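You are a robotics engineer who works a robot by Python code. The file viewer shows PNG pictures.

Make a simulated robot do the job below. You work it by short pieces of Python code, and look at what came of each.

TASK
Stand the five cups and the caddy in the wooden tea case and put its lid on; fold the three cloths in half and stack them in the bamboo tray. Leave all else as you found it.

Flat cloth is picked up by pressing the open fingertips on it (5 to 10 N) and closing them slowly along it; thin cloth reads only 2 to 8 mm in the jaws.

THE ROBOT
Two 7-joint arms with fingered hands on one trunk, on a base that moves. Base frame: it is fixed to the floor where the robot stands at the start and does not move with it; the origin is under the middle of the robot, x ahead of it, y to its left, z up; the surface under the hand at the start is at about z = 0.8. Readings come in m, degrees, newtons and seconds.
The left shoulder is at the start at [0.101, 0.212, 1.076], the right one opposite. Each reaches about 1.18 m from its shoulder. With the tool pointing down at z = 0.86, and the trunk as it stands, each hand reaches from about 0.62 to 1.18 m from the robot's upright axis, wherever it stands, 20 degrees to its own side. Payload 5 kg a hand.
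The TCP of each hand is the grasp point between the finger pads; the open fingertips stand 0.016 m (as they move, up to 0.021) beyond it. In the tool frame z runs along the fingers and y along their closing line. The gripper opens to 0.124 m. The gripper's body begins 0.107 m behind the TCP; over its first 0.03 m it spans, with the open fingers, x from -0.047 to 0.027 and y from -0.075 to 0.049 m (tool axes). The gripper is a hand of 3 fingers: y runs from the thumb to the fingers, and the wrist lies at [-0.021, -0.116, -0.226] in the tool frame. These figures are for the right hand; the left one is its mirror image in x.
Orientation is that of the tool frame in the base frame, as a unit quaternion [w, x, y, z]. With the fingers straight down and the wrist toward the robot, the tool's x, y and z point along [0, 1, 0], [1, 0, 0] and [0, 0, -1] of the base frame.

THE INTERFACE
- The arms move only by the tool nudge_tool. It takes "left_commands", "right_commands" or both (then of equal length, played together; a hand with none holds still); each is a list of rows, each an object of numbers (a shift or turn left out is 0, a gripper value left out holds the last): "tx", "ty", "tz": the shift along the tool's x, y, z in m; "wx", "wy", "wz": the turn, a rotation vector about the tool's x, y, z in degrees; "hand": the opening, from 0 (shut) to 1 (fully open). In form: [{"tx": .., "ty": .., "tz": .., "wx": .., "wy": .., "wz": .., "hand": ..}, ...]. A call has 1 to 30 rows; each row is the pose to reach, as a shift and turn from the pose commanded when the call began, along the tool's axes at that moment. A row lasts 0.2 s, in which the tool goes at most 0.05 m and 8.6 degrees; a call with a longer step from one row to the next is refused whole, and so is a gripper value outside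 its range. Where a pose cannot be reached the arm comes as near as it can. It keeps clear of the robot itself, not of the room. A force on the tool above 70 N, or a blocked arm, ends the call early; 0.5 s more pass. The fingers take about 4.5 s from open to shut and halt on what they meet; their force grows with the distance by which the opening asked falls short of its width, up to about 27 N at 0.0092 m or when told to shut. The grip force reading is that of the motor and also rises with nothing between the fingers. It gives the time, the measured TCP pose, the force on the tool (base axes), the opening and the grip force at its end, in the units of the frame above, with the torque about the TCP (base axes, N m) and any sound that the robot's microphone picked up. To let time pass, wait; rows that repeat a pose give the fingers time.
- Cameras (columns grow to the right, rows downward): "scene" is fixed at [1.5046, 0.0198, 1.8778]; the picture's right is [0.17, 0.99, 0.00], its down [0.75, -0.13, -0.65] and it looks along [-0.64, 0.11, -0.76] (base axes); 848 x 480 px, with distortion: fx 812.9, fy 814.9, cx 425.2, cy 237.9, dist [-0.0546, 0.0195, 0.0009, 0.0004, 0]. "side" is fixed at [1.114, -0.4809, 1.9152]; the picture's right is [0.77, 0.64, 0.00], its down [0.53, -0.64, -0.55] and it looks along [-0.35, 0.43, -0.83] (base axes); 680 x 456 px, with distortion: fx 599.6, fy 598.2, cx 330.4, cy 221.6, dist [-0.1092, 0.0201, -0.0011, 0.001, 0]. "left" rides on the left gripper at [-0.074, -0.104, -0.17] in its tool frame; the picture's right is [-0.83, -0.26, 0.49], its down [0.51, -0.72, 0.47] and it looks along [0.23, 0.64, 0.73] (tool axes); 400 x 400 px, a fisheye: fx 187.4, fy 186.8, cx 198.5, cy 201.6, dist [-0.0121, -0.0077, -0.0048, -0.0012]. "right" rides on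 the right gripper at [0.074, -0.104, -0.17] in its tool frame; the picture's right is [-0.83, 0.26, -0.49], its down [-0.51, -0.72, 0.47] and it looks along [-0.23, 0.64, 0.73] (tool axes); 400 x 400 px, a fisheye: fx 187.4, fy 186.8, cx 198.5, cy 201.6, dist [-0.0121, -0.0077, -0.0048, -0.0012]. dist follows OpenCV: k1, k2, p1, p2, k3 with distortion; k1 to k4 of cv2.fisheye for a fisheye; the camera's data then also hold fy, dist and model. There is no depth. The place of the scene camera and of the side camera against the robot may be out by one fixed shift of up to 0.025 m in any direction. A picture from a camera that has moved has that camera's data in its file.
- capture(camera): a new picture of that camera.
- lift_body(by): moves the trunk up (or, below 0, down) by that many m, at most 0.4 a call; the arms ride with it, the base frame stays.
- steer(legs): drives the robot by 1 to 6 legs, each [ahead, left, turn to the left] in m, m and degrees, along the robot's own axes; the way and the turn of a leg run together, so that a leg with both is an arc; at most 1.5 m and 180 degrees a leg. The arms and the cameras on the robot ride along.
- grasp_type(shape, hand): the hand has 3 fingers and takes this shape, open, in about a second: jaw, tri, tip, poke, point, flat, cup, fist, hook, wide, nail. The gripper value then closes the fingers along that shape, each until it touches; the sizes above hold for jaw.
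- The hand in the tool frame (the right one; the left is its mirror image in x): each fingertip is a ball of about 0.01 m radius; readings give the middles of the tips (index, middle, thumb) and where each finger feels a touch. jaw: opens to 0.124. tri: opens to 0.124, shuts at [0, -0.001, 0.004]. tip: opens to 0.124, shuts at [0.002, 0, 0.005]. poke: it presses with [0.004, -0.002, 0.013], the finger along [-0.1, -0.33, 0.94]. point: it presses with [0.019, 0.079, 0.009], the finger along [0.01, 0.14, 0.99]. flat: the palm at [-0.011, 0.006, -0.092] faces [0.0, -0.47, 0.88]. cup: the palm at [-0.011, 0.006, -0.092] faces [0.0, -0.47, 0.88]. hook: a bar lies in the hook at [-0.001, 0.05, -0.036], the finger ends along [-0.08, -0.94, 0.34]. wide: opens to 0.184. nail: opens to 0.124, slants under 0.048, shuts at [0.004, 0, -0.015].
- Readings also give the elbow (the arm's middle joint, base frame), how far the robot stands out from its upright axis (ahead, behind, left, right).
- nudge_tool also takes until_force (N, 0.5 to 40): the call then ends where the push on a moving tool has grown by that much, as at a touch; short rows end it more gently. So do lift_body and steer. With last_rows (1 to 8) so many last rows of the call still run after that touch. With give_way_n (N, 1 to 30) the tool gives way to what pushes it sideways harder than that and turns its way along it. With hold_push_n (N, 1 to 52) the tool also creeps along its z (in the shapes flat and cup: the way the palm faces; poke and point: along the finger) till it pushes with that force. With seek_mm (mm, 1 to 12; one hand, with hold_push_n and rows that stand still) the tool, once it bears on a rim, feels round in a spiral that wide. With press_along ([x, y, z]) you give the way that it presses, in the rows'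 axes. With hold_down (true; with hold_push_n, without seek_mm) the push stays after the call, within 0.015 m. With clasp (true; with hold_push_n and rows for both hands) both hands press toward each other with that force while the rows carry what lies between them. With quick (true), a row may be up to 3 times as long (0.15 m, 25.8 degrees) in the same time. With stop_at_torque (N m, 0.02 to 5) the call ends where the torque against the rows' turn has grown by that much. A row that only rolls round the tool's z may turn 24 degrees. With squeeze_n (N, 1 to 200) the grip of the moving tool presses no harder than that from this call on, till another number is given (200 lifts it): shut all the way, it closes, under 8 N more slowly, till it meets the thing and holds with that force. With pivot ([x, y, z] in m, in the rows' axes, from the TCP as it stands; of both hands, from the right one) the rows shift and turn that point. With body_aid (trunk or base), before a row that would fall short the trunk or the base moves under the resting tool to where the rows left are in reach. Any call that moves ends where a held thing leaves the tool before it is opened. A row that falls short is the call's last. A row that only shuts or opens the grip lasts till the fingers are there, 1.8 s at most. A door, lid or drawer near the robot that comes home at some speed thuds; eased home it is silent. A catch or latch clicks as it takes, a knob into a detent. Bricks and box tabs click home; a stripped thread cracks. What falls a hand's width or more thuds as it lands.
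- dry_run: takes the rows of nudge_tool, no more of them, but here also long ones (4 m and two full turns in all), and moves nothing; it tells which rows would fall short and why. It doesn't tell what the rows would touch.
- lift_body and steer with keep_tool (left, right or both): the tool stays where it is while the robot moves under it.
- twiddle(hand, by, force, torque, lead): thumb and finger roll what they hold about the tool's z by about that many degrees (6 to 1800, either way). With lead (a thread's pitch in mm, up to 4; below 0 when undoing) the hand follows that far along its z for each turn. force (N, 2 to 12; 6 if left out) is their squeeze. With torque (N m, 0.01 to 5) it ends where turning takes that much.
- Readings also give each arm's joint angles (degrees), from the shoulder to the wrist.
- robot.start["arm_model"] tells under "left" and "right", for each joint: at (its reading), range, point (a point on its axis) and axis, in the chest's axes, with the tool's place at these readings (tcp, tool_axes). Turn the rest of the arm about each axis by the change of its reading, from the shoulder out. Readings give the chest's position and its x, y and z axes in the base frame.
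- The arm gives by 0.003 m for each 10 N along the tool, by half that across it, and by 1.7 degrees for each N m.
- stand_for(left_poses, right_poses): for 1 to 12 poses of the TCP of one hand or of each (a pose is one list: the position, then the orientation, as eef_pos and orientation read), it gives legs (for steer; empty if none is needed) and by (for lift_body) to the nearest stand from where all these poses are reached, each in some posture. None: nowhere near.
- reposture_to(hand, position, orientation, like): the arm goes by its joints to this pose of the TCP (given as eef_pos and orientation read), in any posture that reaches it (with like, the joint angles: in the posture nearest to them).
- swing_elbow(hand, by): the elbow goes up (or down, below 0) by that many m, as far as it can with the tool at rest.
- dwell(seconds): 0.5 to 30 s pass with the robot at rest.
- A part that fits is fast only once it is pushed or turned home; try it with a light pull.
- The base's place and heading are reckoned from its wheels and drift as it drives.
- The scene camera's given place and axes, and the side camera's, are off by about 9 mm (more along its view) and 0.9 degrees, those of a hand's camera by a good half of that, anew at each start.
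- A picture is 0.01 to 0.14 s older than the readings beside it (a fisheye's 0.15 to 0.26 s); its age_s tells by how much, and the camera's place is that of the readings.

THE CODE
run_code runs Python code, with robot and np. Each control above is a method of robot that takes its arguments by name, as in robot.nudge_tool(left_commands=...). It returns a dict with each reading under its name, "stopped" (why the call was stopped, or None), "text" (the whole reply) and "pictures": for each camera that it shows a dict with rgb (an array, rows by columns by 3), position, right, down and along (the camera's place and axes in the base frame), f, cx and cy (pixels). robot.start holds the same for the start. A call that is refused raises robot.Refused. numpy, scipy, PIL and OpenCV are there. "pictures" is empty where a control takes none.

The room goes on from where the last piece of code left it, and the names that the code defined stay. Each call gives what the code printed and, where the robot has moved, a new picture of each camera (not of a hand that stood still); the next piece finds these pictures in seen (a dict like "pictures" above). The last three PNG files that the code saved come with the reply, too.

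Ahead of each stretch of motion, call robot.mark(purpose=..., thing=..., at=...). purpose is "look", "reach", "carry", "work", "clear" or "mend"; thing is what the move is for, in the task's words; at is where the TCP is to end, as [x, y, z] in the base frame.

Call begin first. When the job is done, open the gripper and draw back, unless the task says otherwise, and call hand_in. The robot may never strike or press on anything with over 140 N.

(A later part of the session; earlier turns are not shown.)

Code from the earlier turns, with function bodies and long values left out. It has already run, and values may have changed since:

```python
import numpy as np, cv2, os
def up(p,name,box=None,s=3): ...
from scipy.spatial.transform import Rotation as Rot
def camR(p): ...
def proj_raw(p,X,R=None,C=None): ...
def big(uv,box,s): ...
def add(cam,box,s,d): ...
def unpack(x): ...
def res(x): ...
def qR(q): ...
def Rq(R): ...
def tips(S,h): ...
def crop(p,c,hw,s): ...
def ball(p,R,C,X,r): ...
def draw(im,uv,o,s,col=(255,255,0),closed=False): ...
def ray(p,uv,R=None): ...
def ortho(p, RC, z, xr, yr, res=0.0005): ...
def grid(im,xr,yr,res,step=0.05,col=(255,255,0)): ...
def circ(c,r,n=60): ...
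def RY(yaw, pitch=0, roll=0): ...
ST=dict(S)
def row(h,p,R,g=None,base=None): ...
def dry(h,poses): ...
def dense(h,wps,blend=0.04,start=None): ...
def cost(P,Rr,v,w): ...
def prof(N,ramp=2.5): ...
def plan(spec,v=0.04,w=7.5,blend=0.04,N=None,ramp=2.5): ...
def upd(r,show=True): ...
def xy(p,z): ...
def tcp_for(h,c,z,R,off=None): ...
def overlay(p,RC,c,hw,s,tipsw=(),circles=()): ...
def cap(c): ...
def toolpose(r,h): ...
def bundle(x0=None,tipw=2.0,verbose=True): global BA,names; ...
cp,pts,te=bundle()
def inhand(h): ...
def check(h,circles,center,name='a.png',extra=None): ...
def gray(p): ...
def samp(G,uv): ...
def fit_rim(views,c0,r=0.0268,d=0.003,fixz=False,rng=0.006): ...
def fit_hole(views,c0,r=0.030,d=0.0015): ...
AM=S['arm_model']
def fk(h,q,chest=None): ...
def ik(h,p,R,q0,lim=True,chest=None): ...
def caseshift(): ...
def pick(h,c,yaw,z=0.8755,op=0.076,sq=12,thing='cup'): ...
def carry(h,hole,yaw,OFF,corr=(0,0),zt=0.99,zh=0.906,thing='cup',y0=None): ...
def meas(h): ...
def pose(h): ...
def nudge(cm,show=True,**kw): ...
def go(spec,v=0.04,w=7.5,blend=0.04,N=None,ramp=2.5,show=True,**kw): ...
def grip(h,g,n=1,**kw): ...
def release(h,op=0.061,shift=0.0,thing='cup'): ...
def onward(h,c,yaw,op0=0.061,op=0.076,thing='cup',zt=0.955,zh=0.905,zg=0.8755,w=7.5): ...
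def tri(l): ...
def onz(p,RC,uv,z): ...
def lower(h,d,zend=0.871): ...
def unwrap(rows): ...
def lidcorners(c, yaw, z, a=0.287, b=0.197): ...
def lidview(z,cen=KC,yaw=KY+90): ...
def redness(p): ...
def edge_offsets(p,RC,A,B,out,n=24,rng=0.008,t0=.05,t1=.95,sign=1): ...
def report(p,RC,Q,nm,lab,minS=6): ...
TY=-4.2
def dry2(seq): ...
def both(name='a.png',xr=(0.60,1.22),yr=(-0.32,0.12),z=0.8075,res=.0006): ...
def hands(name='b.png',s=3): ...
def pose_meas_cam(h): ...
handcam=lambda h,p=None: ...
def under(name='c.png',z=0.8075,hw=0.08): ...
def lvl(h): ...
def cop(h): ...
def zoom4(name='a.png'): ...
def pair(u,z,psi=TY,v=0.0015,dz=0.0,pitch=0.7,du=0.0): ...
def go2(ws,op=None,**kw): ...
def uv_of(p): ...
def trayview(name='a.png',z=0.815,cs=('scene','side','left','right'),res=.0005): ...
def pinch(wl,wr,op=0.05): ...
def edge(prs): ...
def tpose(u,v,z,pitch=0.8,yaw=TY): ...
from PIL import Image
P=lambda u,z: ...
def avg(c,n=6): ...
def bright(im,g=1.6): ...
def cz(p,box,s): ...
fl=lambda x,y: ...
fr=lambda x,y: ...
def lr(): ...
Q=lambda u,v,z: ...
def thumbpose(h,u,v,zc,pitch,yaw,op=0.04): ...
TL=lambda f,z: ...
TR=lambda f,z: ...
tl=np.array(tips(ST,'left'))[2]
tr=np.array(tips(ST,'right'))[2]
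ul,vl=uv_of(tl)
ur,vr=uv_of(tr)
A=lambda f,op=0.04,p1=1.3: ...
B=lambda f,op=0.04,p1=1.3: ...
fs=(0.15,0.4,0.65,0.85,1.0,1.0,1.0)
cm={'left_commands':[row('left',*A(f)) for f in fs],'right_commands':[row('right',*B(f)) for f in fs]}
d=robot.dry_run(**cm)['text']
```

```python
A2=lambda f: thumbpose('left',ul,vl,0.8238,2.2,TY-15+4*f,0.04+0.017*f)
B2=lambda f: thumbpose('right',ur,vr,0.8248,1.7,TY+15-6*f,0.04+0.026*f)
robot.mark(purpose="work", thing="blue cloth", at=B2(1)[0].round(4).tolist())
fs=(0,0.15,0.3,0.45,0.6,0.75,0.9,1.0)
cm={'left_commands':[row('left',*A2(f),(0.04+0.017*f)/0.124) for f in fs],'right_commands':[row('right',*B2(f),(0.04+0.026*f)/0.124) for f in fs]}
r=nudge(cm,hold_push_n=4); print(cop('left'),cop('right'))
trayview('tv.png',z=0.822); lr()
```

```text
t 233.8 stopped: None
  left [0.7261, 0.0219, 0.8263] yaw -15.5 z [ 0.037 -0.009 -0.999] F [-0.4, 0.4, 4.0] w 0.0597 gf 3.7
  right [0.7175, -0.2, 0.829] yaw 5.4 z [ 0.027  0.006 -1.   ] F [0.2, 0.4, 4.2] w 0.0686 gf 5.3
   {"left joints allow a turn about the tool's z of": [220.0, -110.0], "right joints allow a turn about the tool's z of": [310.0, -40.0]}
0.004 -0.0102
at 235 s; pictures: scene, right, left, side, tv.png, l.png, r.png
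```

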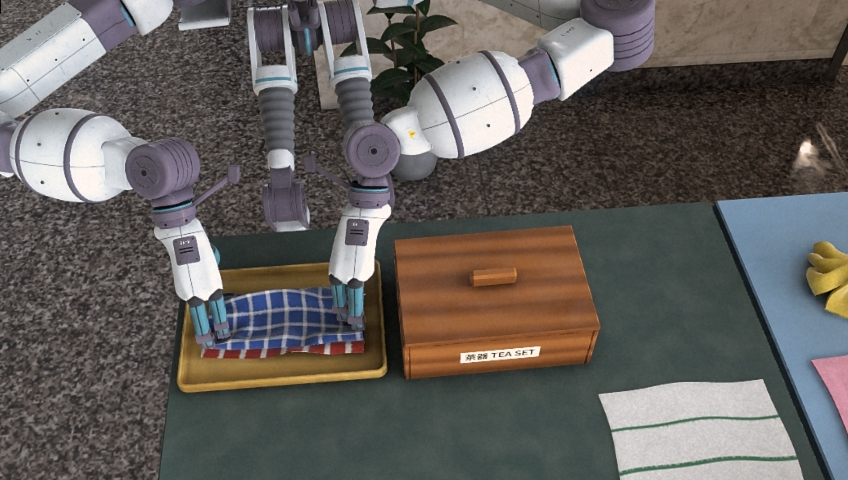

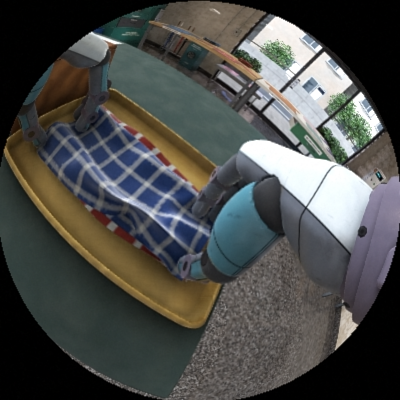

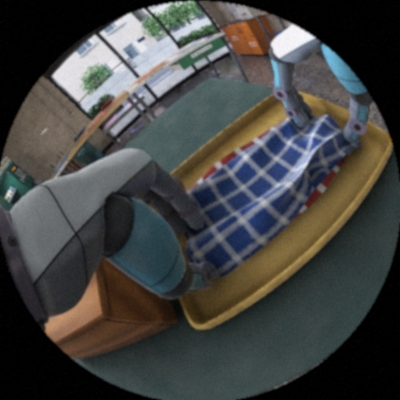

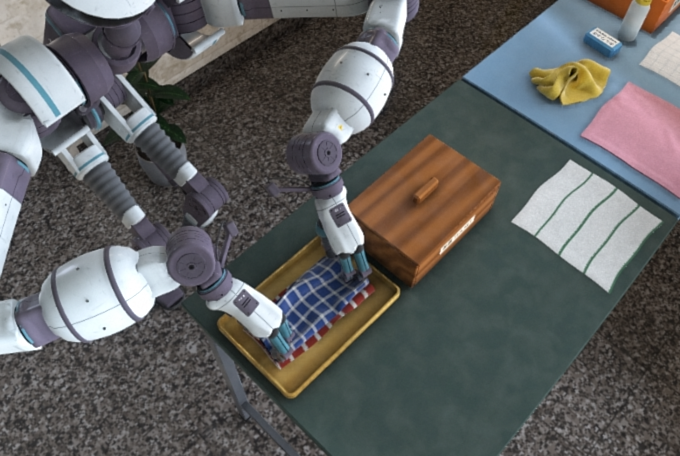

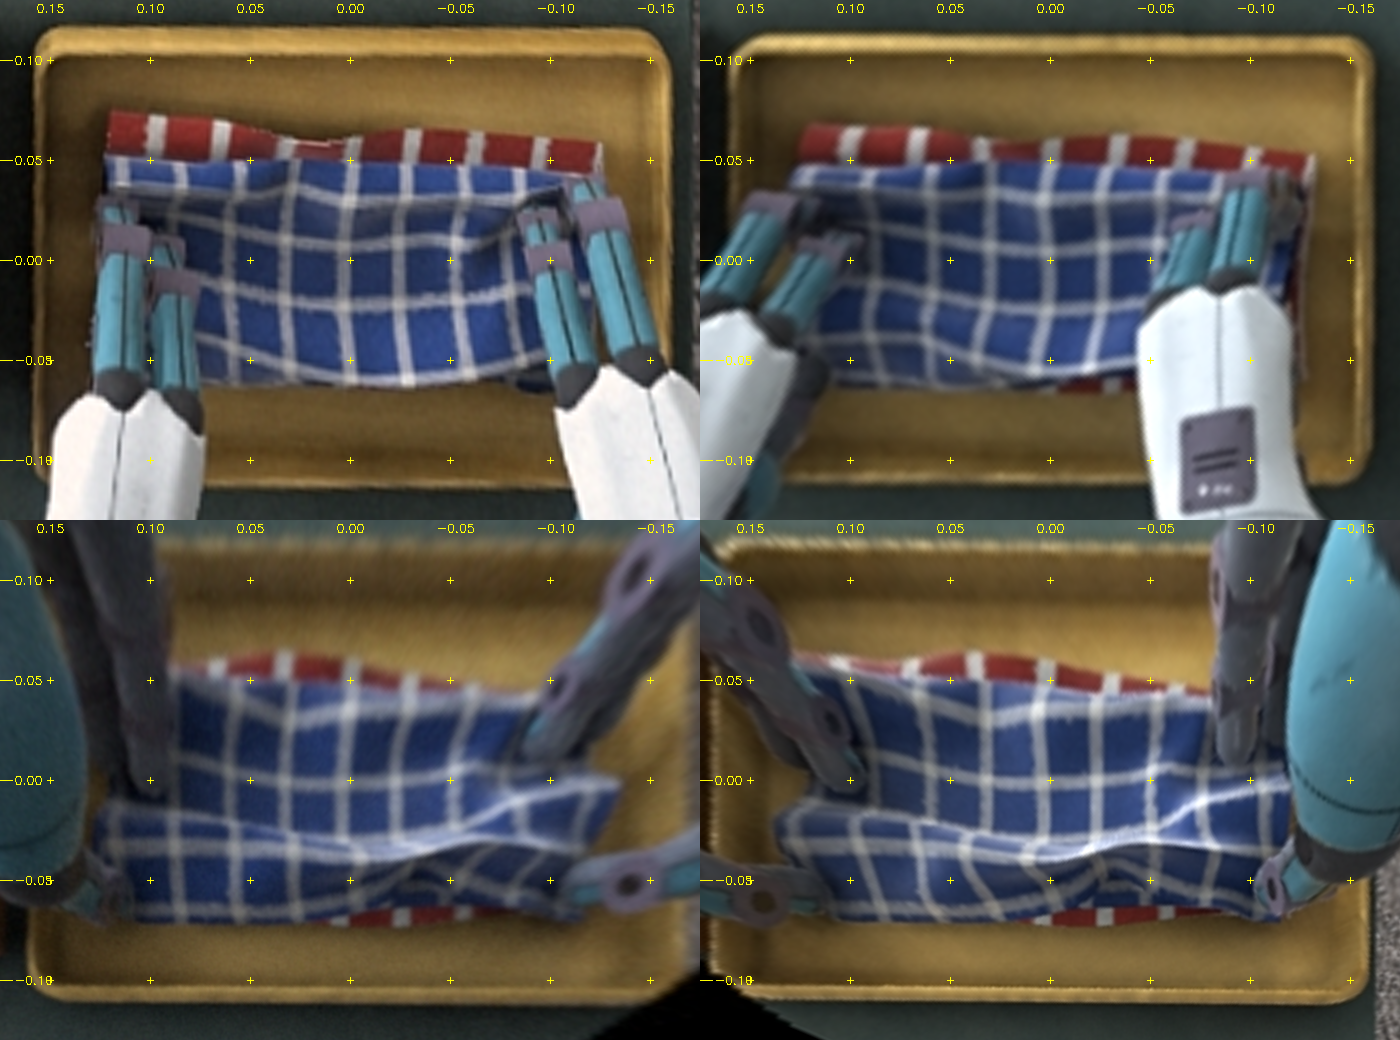

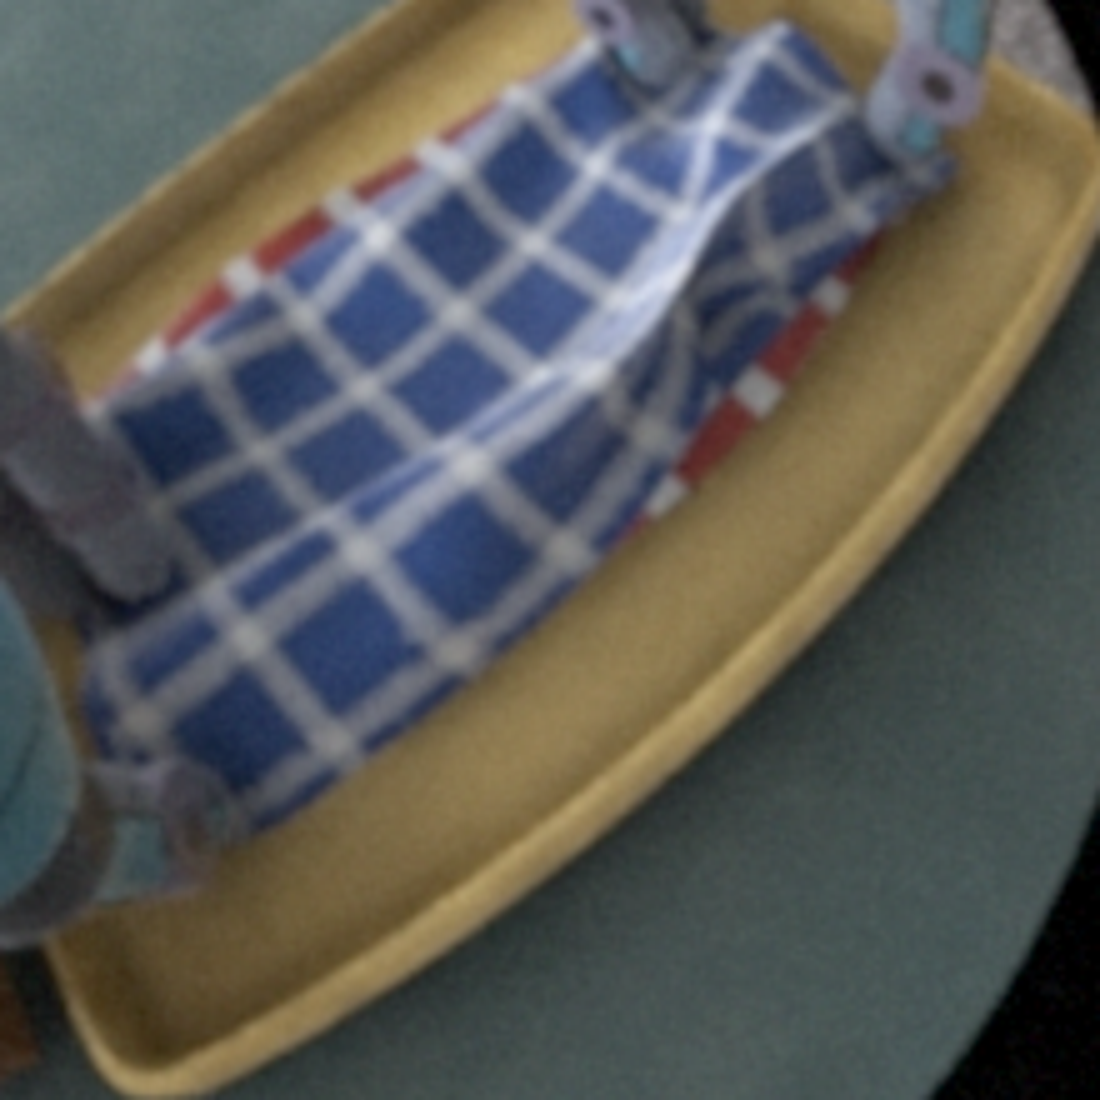

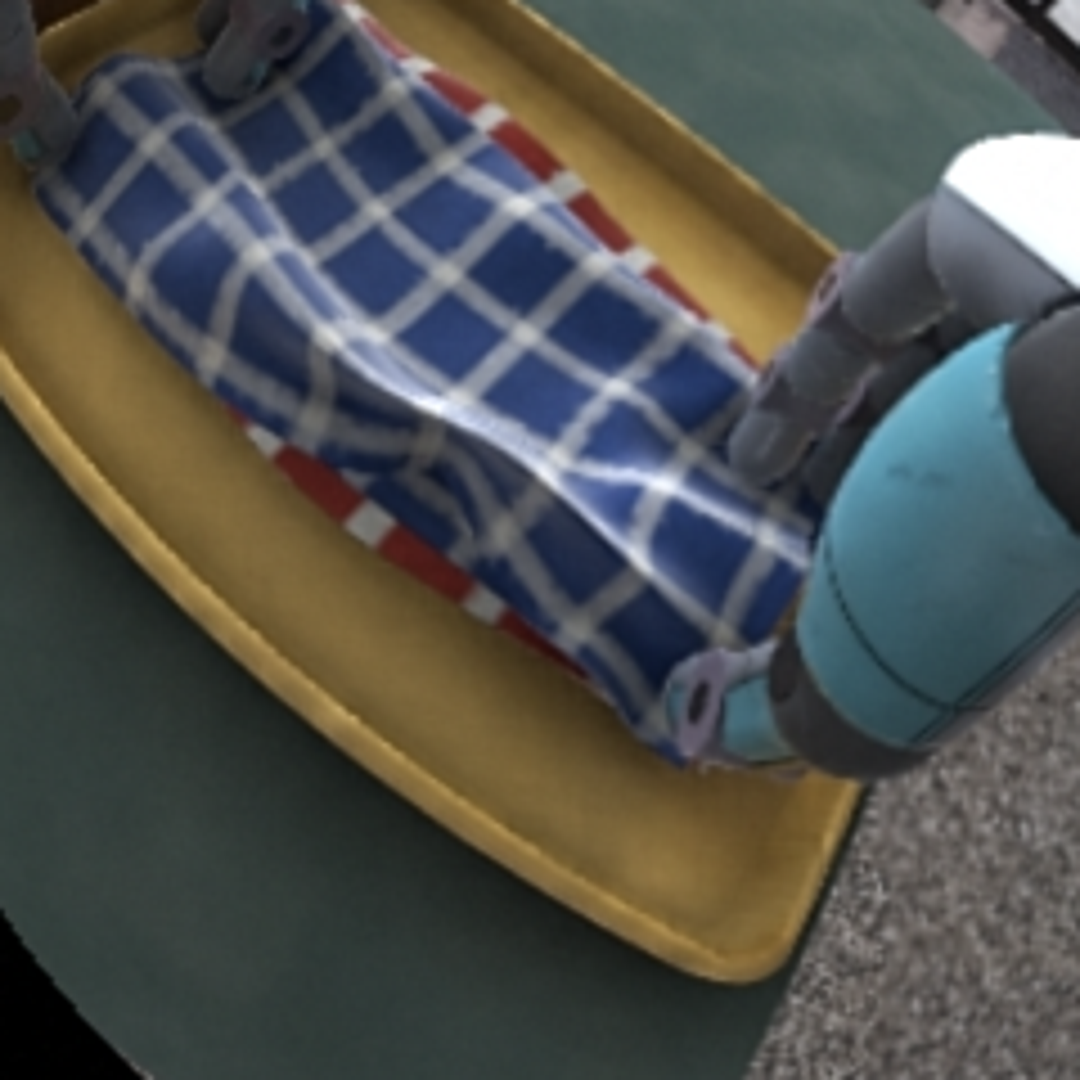

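```python
pl,Rl=meas('left'); pr,Rr=meas('right')
robot.mark(purpose="clear", thing="blue cloth", at=[0.74,-0.18,0.975])
sp={'left':([(pl+[0,0,0.035],Rl),(np.array([0.75,0.03,0.975]),RY(TY,0.5))],None),'right':([(pr+[0,0,0.035],Rr),(np.array([0.74,-0.18,0.975]),RY(TY,0.5))],None)}
r=go(sp,v=0.025,ramp=3,blend=0.02)
if r['stopped']: r=go({h:(sp[h][0][1:],None) for h in sp},v=0.025,ramp=2)
trayview('tv.png',z=0.822)
sd=avg('side'); sc=avg('scene')
up(sd,'a.png',box=(215,245,405,400),s=6)
up(sc,'b.png',box=(170,250,400,400),s=5)
```

```text
t 237.0 stopped: None
  left [0.7512, 0.0307, 0.9731] yaw -4.1 z [ 0.006 -0.003 -1.   ] F [0.1, 0.2, 0.0] w 0.0571 gf 0.1
  right [0.7401, -0.1802, 0.9734] yaw -4.5 z [ 0.01   0.001 -1.   ] F [-0.2, 0.2, 0.5] w 0.065 gf 0.0
   {"left joints allow a turn about the tool's z of": [220.0, -130.0], "right joints allow a turn about the tool's z of": [300.0, -50.0]}
at 237 s; pictures: scene, right, left, side, tv.png, a.png, b.png
```

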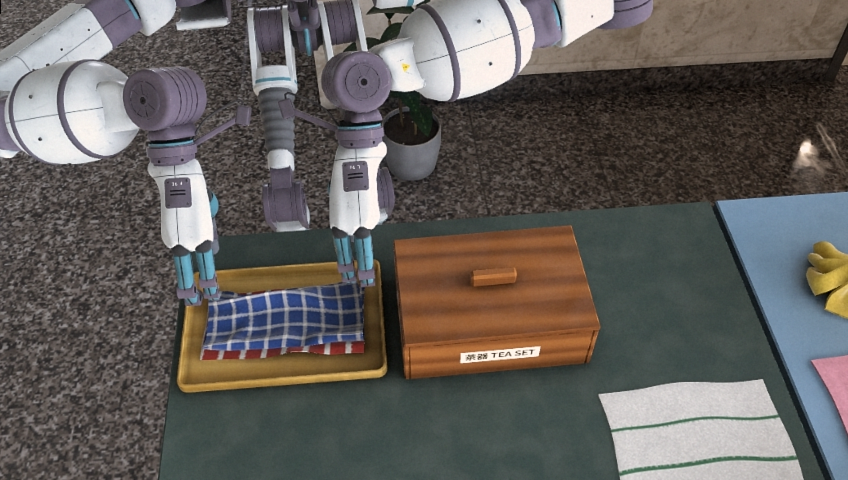

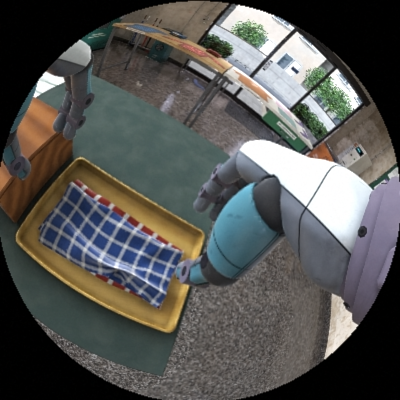

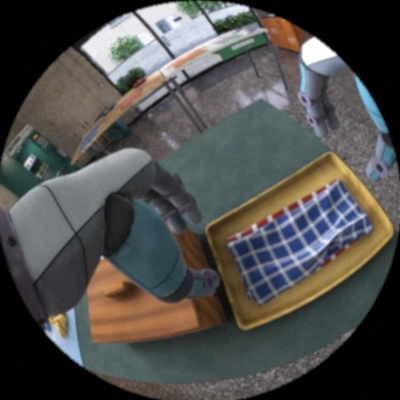

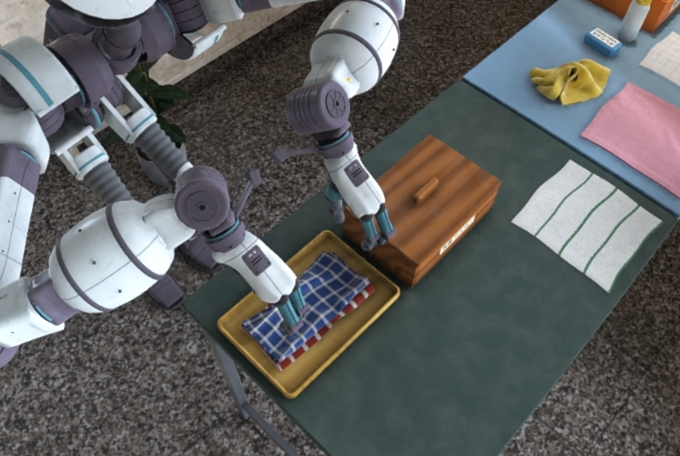

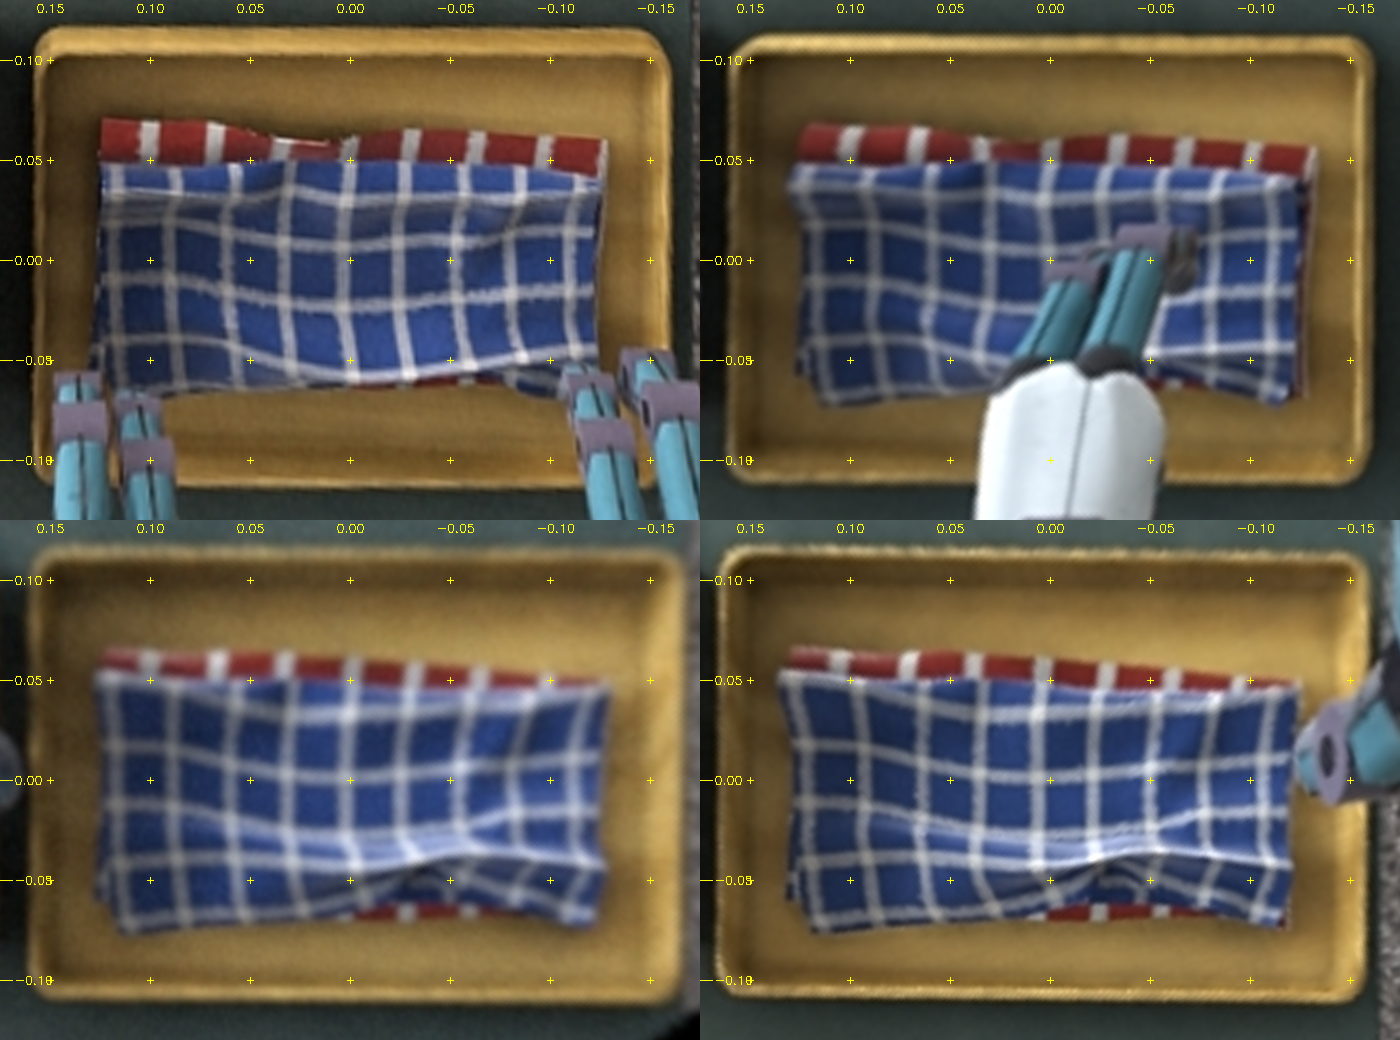

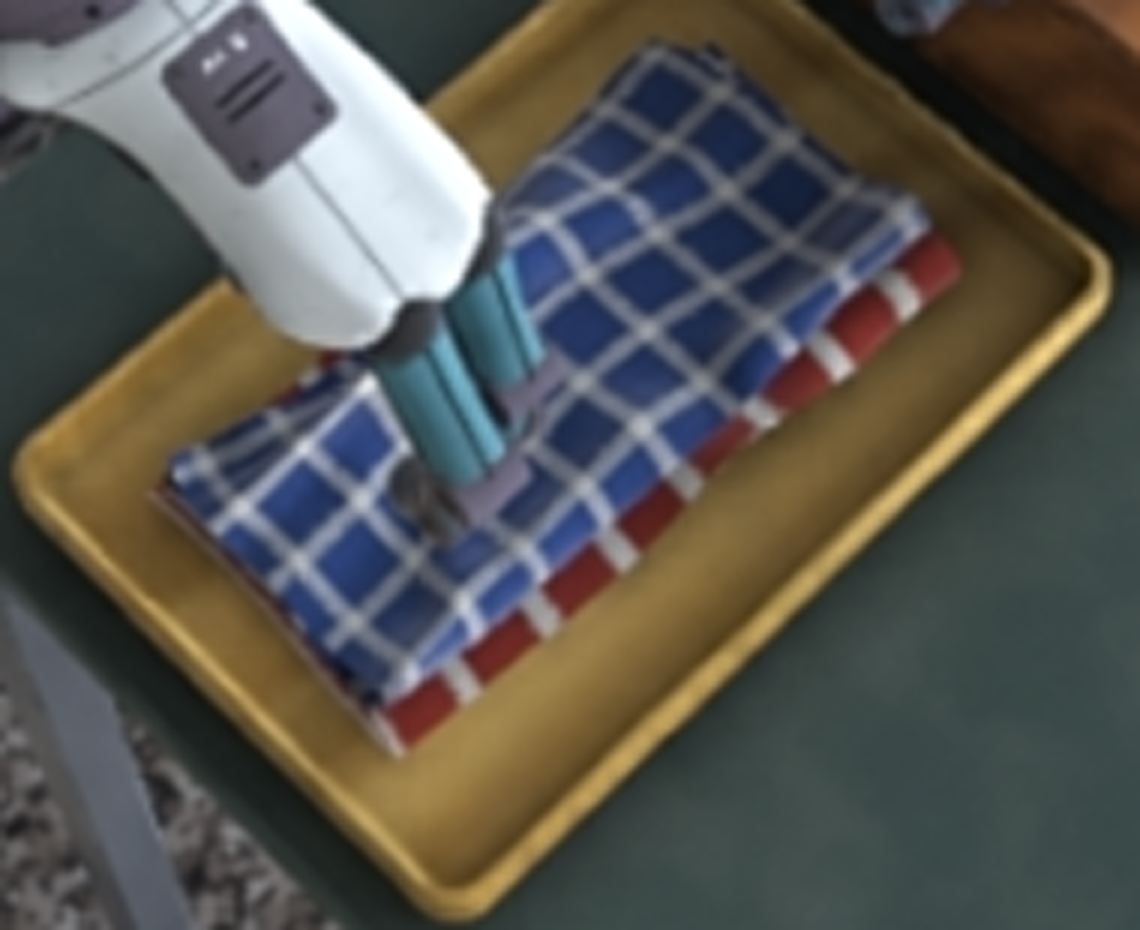

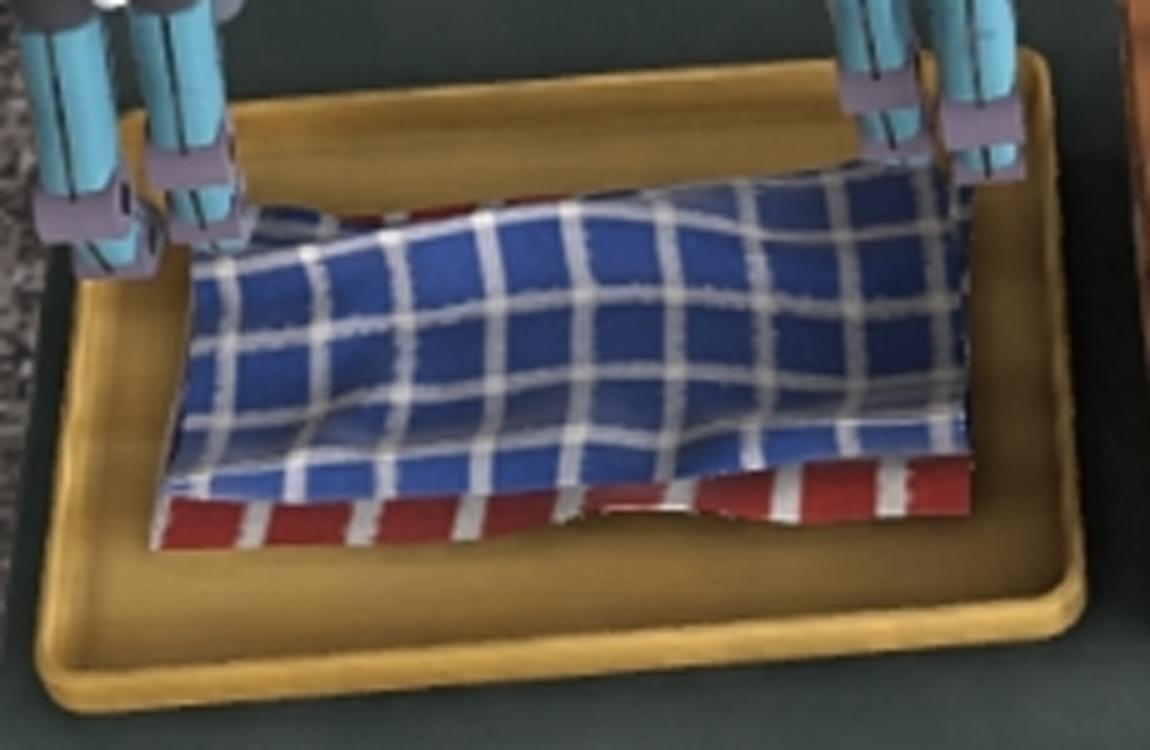

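```python
def P7(p,R):
    q=Rot.from_matrix(R).as_quat(); return [*map(float,p),float(q[3]),float(q[0]),float(q[1]),float(q[2])]
D=0.2
Rw=RY(-4.3,0.5)
Lp=[P7([0.999,0.595,0.82],Rw),P7([0.999,0.595,1.06],Rw)]; Rp=[P7([0.985,0.393,0.82],Rw),P7([0.985,0.393,1.06],Rw)]
for u,z in((-0.06,1.06),(0.08,0.9),(-0.04,0.83),(0.2,1.06)):
    a,b=pair(u,z); Lp.append(P7(*a)); Rp.append(P7(*b))
print(robot.stand_for(left_poses=Lp,right_poses=Rp)['text'])
print(robot.stand_for(left_poses=Lp[:2],right_poses=Rp[:2])['text'])
print({k:ST[k] for k in ST if 'joint' in k or 'chest' in k or 'robot' in k or 'stands' in k or 'trunk' in k})
print(robot.start['arm_model']['right']['range'])
```

```text
legs: [[0.225, 0.3, 0.0]]
by: 0.2
legs: [[0.15, 0.225, 0.0], [0.0, 0.0, 15.0]]
by: 0.0
{'left_joint angles': [145.3, 37.7, -97.6, 112.9, 69.4, -76.2, 75.0], 'right_joint angles': [117.8, 50.6, -63.6, 118.4, -121.0, 95.0, -116.2], 'trunk travel left (down, up)': [-0.267, 0.296], 'robot x, y, heading': [-0.0029, 0.0012, 0.0], 'stands out': [0.83, 0.3, 0.56, 0.65], 'chest position': [0.0844, 0.0002, 1.0907], 'chest axes': [[0.8037, -0.0001, -0.5951], [0.0, 1.0, -0.0001], [0.5951, 0.0001, 0.8037]], "left joints allow a turn about the tool's z of": [220.0, -130.0], "right joints allow a turn about the tool's z of": [300.0, -50.0]}
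[[-66.0, 170.0], [-23.0, 147.0], [-147.0, 147.0], [2.0, 144.0], [-164.0, 164.0], [-115.0, 115.0], [-172.0, 172.0]]
at 237 s; pictures: scene, side
```

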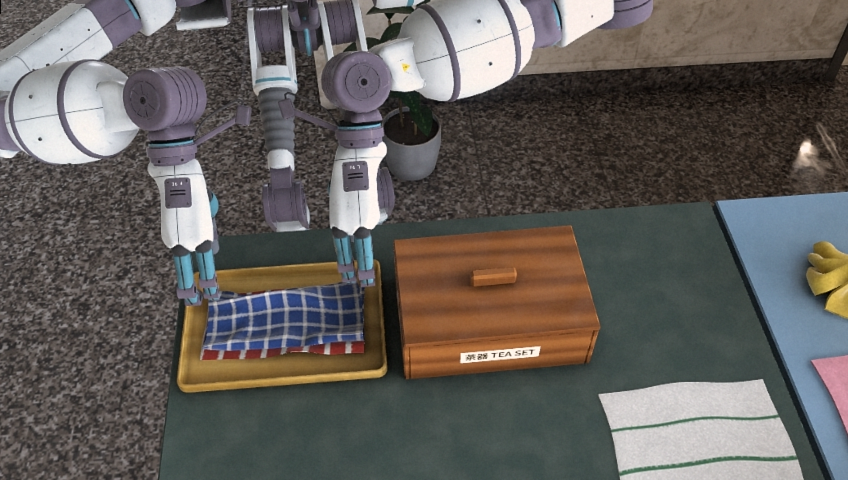

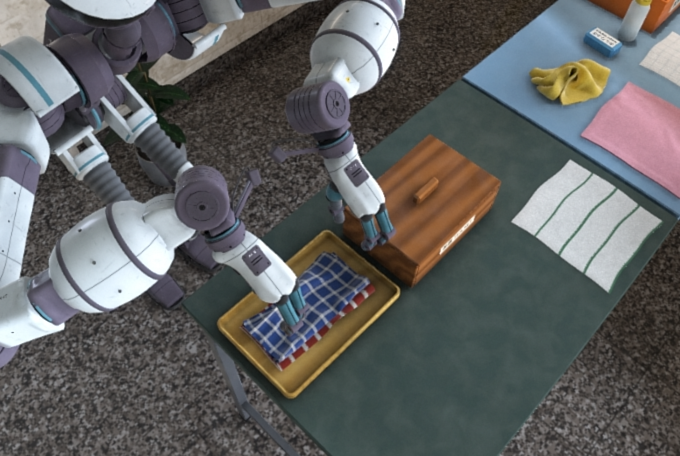

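```python
def seq_for(dx,dy):
    o=np.array([dx,dy,0]); Rw=RY(-4.3,0.5); S=[]
    S.append((np.array([0.93,0.58,0.975])-o,np.array([0.92,0.38,0.975])-o,Rw))
    S.append((np.array([0.999,0.595,0.90])-o,np.array([0.985,0.393,0.90])-o,Rw))
    S.append((np.array([0.999,0.595,0.82])-o,np.array([0.985,0.393,0.82])-o,Rw))
    S.append((np.array([0.999,0.595,1.06])-o,np.array([0.985,0.393,1.06])-o,Rw))
    for u,z in((0.24,1.07),(-0.06,1.07),(0.08,0.9),(-0.04,0.83)):
        a,b=pair(u,z); S.append((a[0]-o,b[0]-o,a[1]))
    return S
for dx,dy in((0,0.12),(0,0.18),(0.05,0.12),(0.05,0.16),(0.05,0.22),(0.08,0.15),(0.1,0.2)):
    S_=seq_for(dx,dy)
    t=robot.dry_run(left_commands=[row('left',a,R) for a,b,R in S_],right_commands=[row('right',b,R) for a,b,R in S_])['text']
    print(dx,dy,[l[:260] for l in t.split('\n') if 'fingertips' not in l])
    out=[]
    for h,k in(('left',0),('right',1)):
        q=np.array(ST[h+'_joint angles'],float); rg=np.array(AM[h]['range'])
        for s in S_:
            q,e=ik(h,s[k],s[2],q); m=np.minimum(q-rg[:,0],rg[:,1]-q)
            out.append('%s e%.0f m%.0f(J%d) J4 %.0f'%(h[0],e,m.min(),m.argmin()+1,q[3]))
    print('   ',out)
```

```text
0 0.12 ['every row is in reach']
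    ['l e0 m32(J1) J4 75', 'l e0 m39(J1) J4 59', 'l e0 m44(J1) J4 59', 'l e0 m35(J1) J4 51', 'l e0 m26(J2) J4 52', 'l e0 m21(J6) J4 109', 'l e0 m34(J6) J4 94', 'l e0 m28(J6) J4 112', 'r e0 m16(J2) J4 56', 'r e0 m8(J2) J4 34', 'r e0 m8(J2) J4 34', 'r e3 m2(J2) J4 20', 'r e0 m25(J7) J4 70', 'r e0 m20(J1) J4 121', 'r e0 m35(J1) J4 107', 'r e0 m19(J4) J4 125']
0 0.18 ['every row is in reach']
    ['l e0 m31(J1) J4 79', 'l e0 m38(J1) J4 64', 'l e0 m43(J1) J4 64', 'l e0 m34(J1) J4 57', 'l e0 m19(J2) J4 43', 'l e0 m23(J1) J4 104', 'l e0 m35(J2) J4 88', 'l e0 m32(J6) J4 107', 'r e0 m24(J2) J4 65', 'r e0 m17(J2) J4 48', 'r e0 m18(J2) J4 48', 'r e0 m13(J2) J4 38', 'r e0 m13(J7) J4 67', 'r e0 m22(J6) J4 119', 'r e0 m35(J7) J4 104', 'r e0 m21(J4) J4 123']
0.05 0.12 ['every row is in reach']
    ['l e0 m30(J1) J4 85', 'l e0 m37(J1) J4 71', 'l e0 m42(J1) J4 71', 'l e0 m33(J1) J4 65', 'l e0 m29(J1) J4 65', 'l e0 m21(J6) J4 115', 'l e0 m33(J6) J4 101', 'l e0 m25(J4) J4 119', 'r e0 m21(J2) J4 67', 'r e0 m15(J2) J4 52', 'r e0 m15(J2) J4 52', 'r e0 m11(J2) J4 43', 'r e0 m25(J7) J4 81', 'r e0 m16(J4) J4 128', 'r e0 m29(J4) J4 115', 'r e0 m12(J4) J4 132']
0.05 0.16 ['every row is in reach']
    ['l e0 m29(J1) J4 87', 'l e0 m36(J1) J4 74', 'l e0 m41(J1) J4 75', 'l e0 m33(J1) J4 68', 'l e0 m27(J2) J4 61', 'l e0 m21(J6) J4 112', 'l e0 m32(J6) J4 98', 'l e0 m26(J6) J4 115', 'r e0 m25(J2) J4 73', 'r e0 m20(J2) J4 59', 'r e0 m20(J2) J4 59', 'r e0 m16(J2) J4 51', 'r e0 m19(J7) J4 79', 'r e0 m18(J4) J4 126', 'r e0 m31(J4) J4 113', 'r e0 m13(J4) J4 131']
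0.05 0.22 ['every row is in reach']
    ['l e0 m29(J1) J4 91', 'l e0 m35(J1) J4 78', 'l e0 m40(J1) J4 78', 'l e0 m32(J1) J4 72', 'l e0 m19(J2) J4 52', 'l e0 m21(J1) J4 106', 'l e0 m31(J2) J4 92', 'l e0 m27(J6) J4 109', 'r e0 m29(J6) J4 80', 'r e0 m28(J2) J4 67', 'r e0 m28(J2) J4 67', 'r e0 m24(J2) J4 60', 'r e0 m16(J7) J4 76', 'r e0 m21(J4) J4 123', 'r e0 m34(J4) J4 110', 'r e0 m17(J4) J4 127']
0.08 0.15 ['every row is in reach']
    ['l e0 m28(J1) J4 92', 'l e0 m35(J1) J4 80', 'l e0 m40(J1) J4 80', 'l e0 m30(J1) J4 74', 'l e0 m27(J1) J4 69', 'l e0 m20(J1) J4 116', 'l e0 m32(J6) J4 103', 'l e0 m24(J4) J4 120', 'r e0 m26(J2) J4 77', 'r e0 m21(J2) J4 64', 'r e0 m20(J2) J4 65', 'r e0 m19(J2) J4 58', 'r e0 m28(J7) J4 85', 'r e0 m14(J4) J4 130', 'r e0 m26(J4) J4 118', 'r e0 m9(J4) J4 135']
0.1 0.2 ['every row is in reach']
    ['l e0 m27(J1) J4 98', 'l e0 m33(J1) J4 87', 'l e0 m39(J1) J4 87', 'l e0 m29(J1) J4 82', 'l e0 m25(J1) J4 67', 'l e0 m17(J1) J4 113', 'l e0 m32(J1) J4 101', 'l e0 m27(J4) J4 117', 'r e0 m27(J1) J4 86', 'r e0 m28(J2) J4 75', 'r e0 m28(J2) J4 75', 'r e0 m26(J2) J4 69', 'r e0 m25(J7) J4 87', 'r e0 m14(J4) J4 130', 'r e0 m26(J4) J4 118', 'r e0 m9(J4) J4 135']
at 237 s; pictures: scene, side
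```

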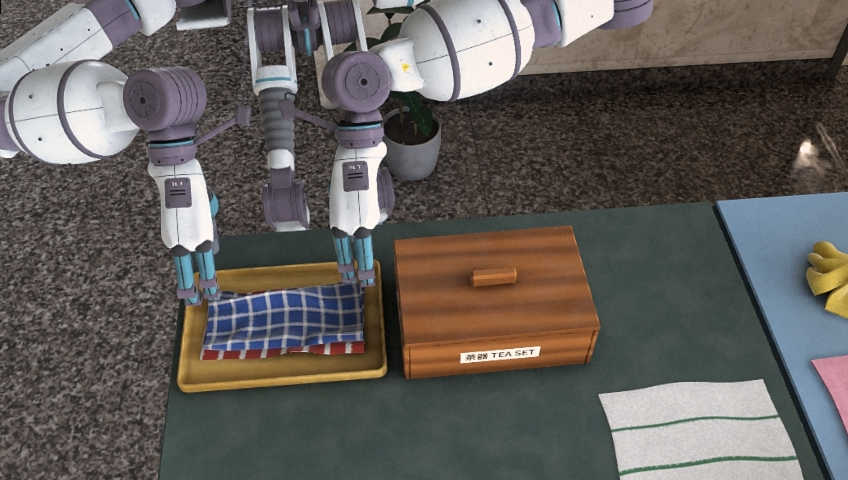

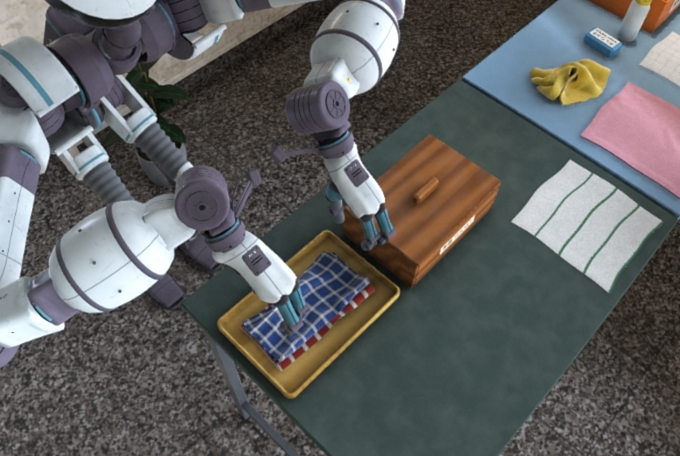

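```python
sc=cap('scene'); sd=cap('side')
for uv,z in(((412,178),0),((412,165),0),((410,130),0.25),((290,228),0.0),((375,222),0.0),((718,201),0.807),((848,192),0.807)):
    try: print(uv,z,onz(sc,cp['scene'],uv,z))
    except Exception as e: print(e); break
up(sc,'a.png',box=(200,0,520,260),s=3)
print(ST['left_elbow'],ST['right_elbow'])
```

```text
(412, 178) 0 [[-0.33404727  0.26933953  0.        ]]
(412, 165) 0 [[-0.39316565  0.27865247  0.        ]]
(410, 130) 0.25 [[-0.28957015  0.26063433  0.25      ]]
(290, 228) 0.0 [[-0.18628373 -0.13554691  0.        ]]
(375, 222) 0.0 [[-0.1657643   0.12661142  0.        ]]
(718, 201) 0.807 [[0.60211334 0.70148504 0.807     ]]
(848, 192) 0.807 [[0.62146461 0.95154051 0.807     ]]
[0.4809, 0.4762, 1.2041] [0.4279, -0.5611, 1.045]
at 237 s; pictures: a.png
```

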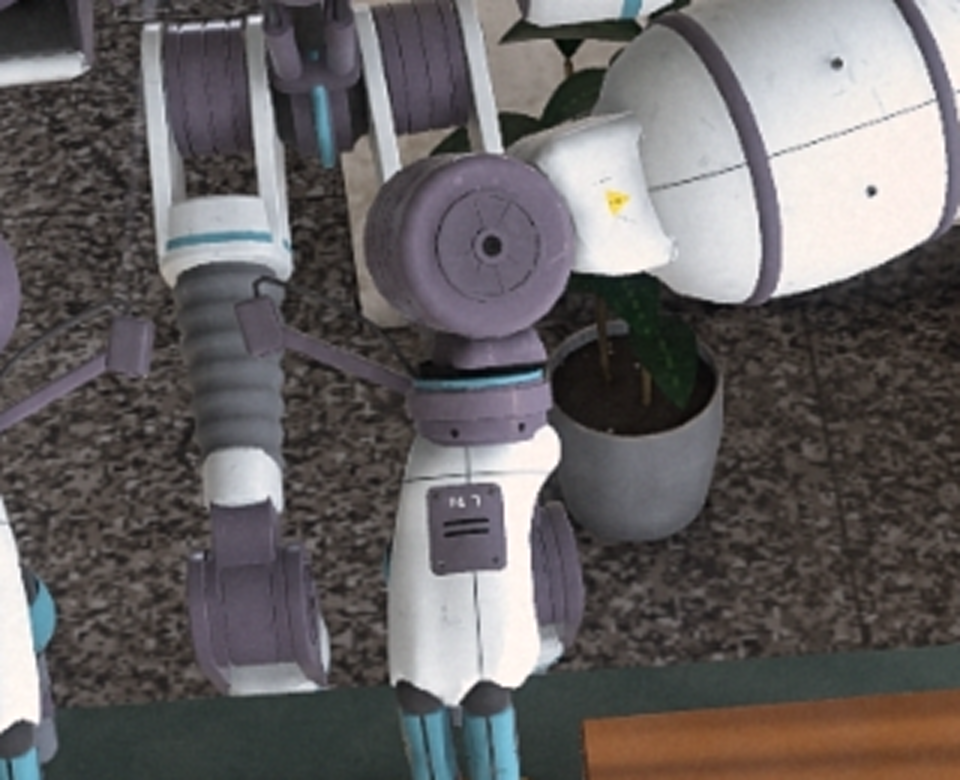

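```python
sd=avg('side')
Image.fromarray(cz(sd,(0,0,300,320),4)).save('a.png')
p0=robot.start['pictures']
Image.fromarray(cv2.resize(bright(p0['scene']['rgb'][0:260,180:560]),None,fx=3,fy=3,interpolation=cv2.INTER_CUBIC)).save('b.png')
Image.fromarray(cv2.resize(bright(p0['side']['rgb'][0:320,0:340]),None,fx=3,fy=3,interpolation=cv2.INTER_CUBIC)).save('c.png')
print(robot.start['stands out'] if 'stands out' in robot.start else None)
```

```text
[0.88, 0.3, 0.65, 0.68]
at 237 s; pictures: a.png, b.png, c.png
```

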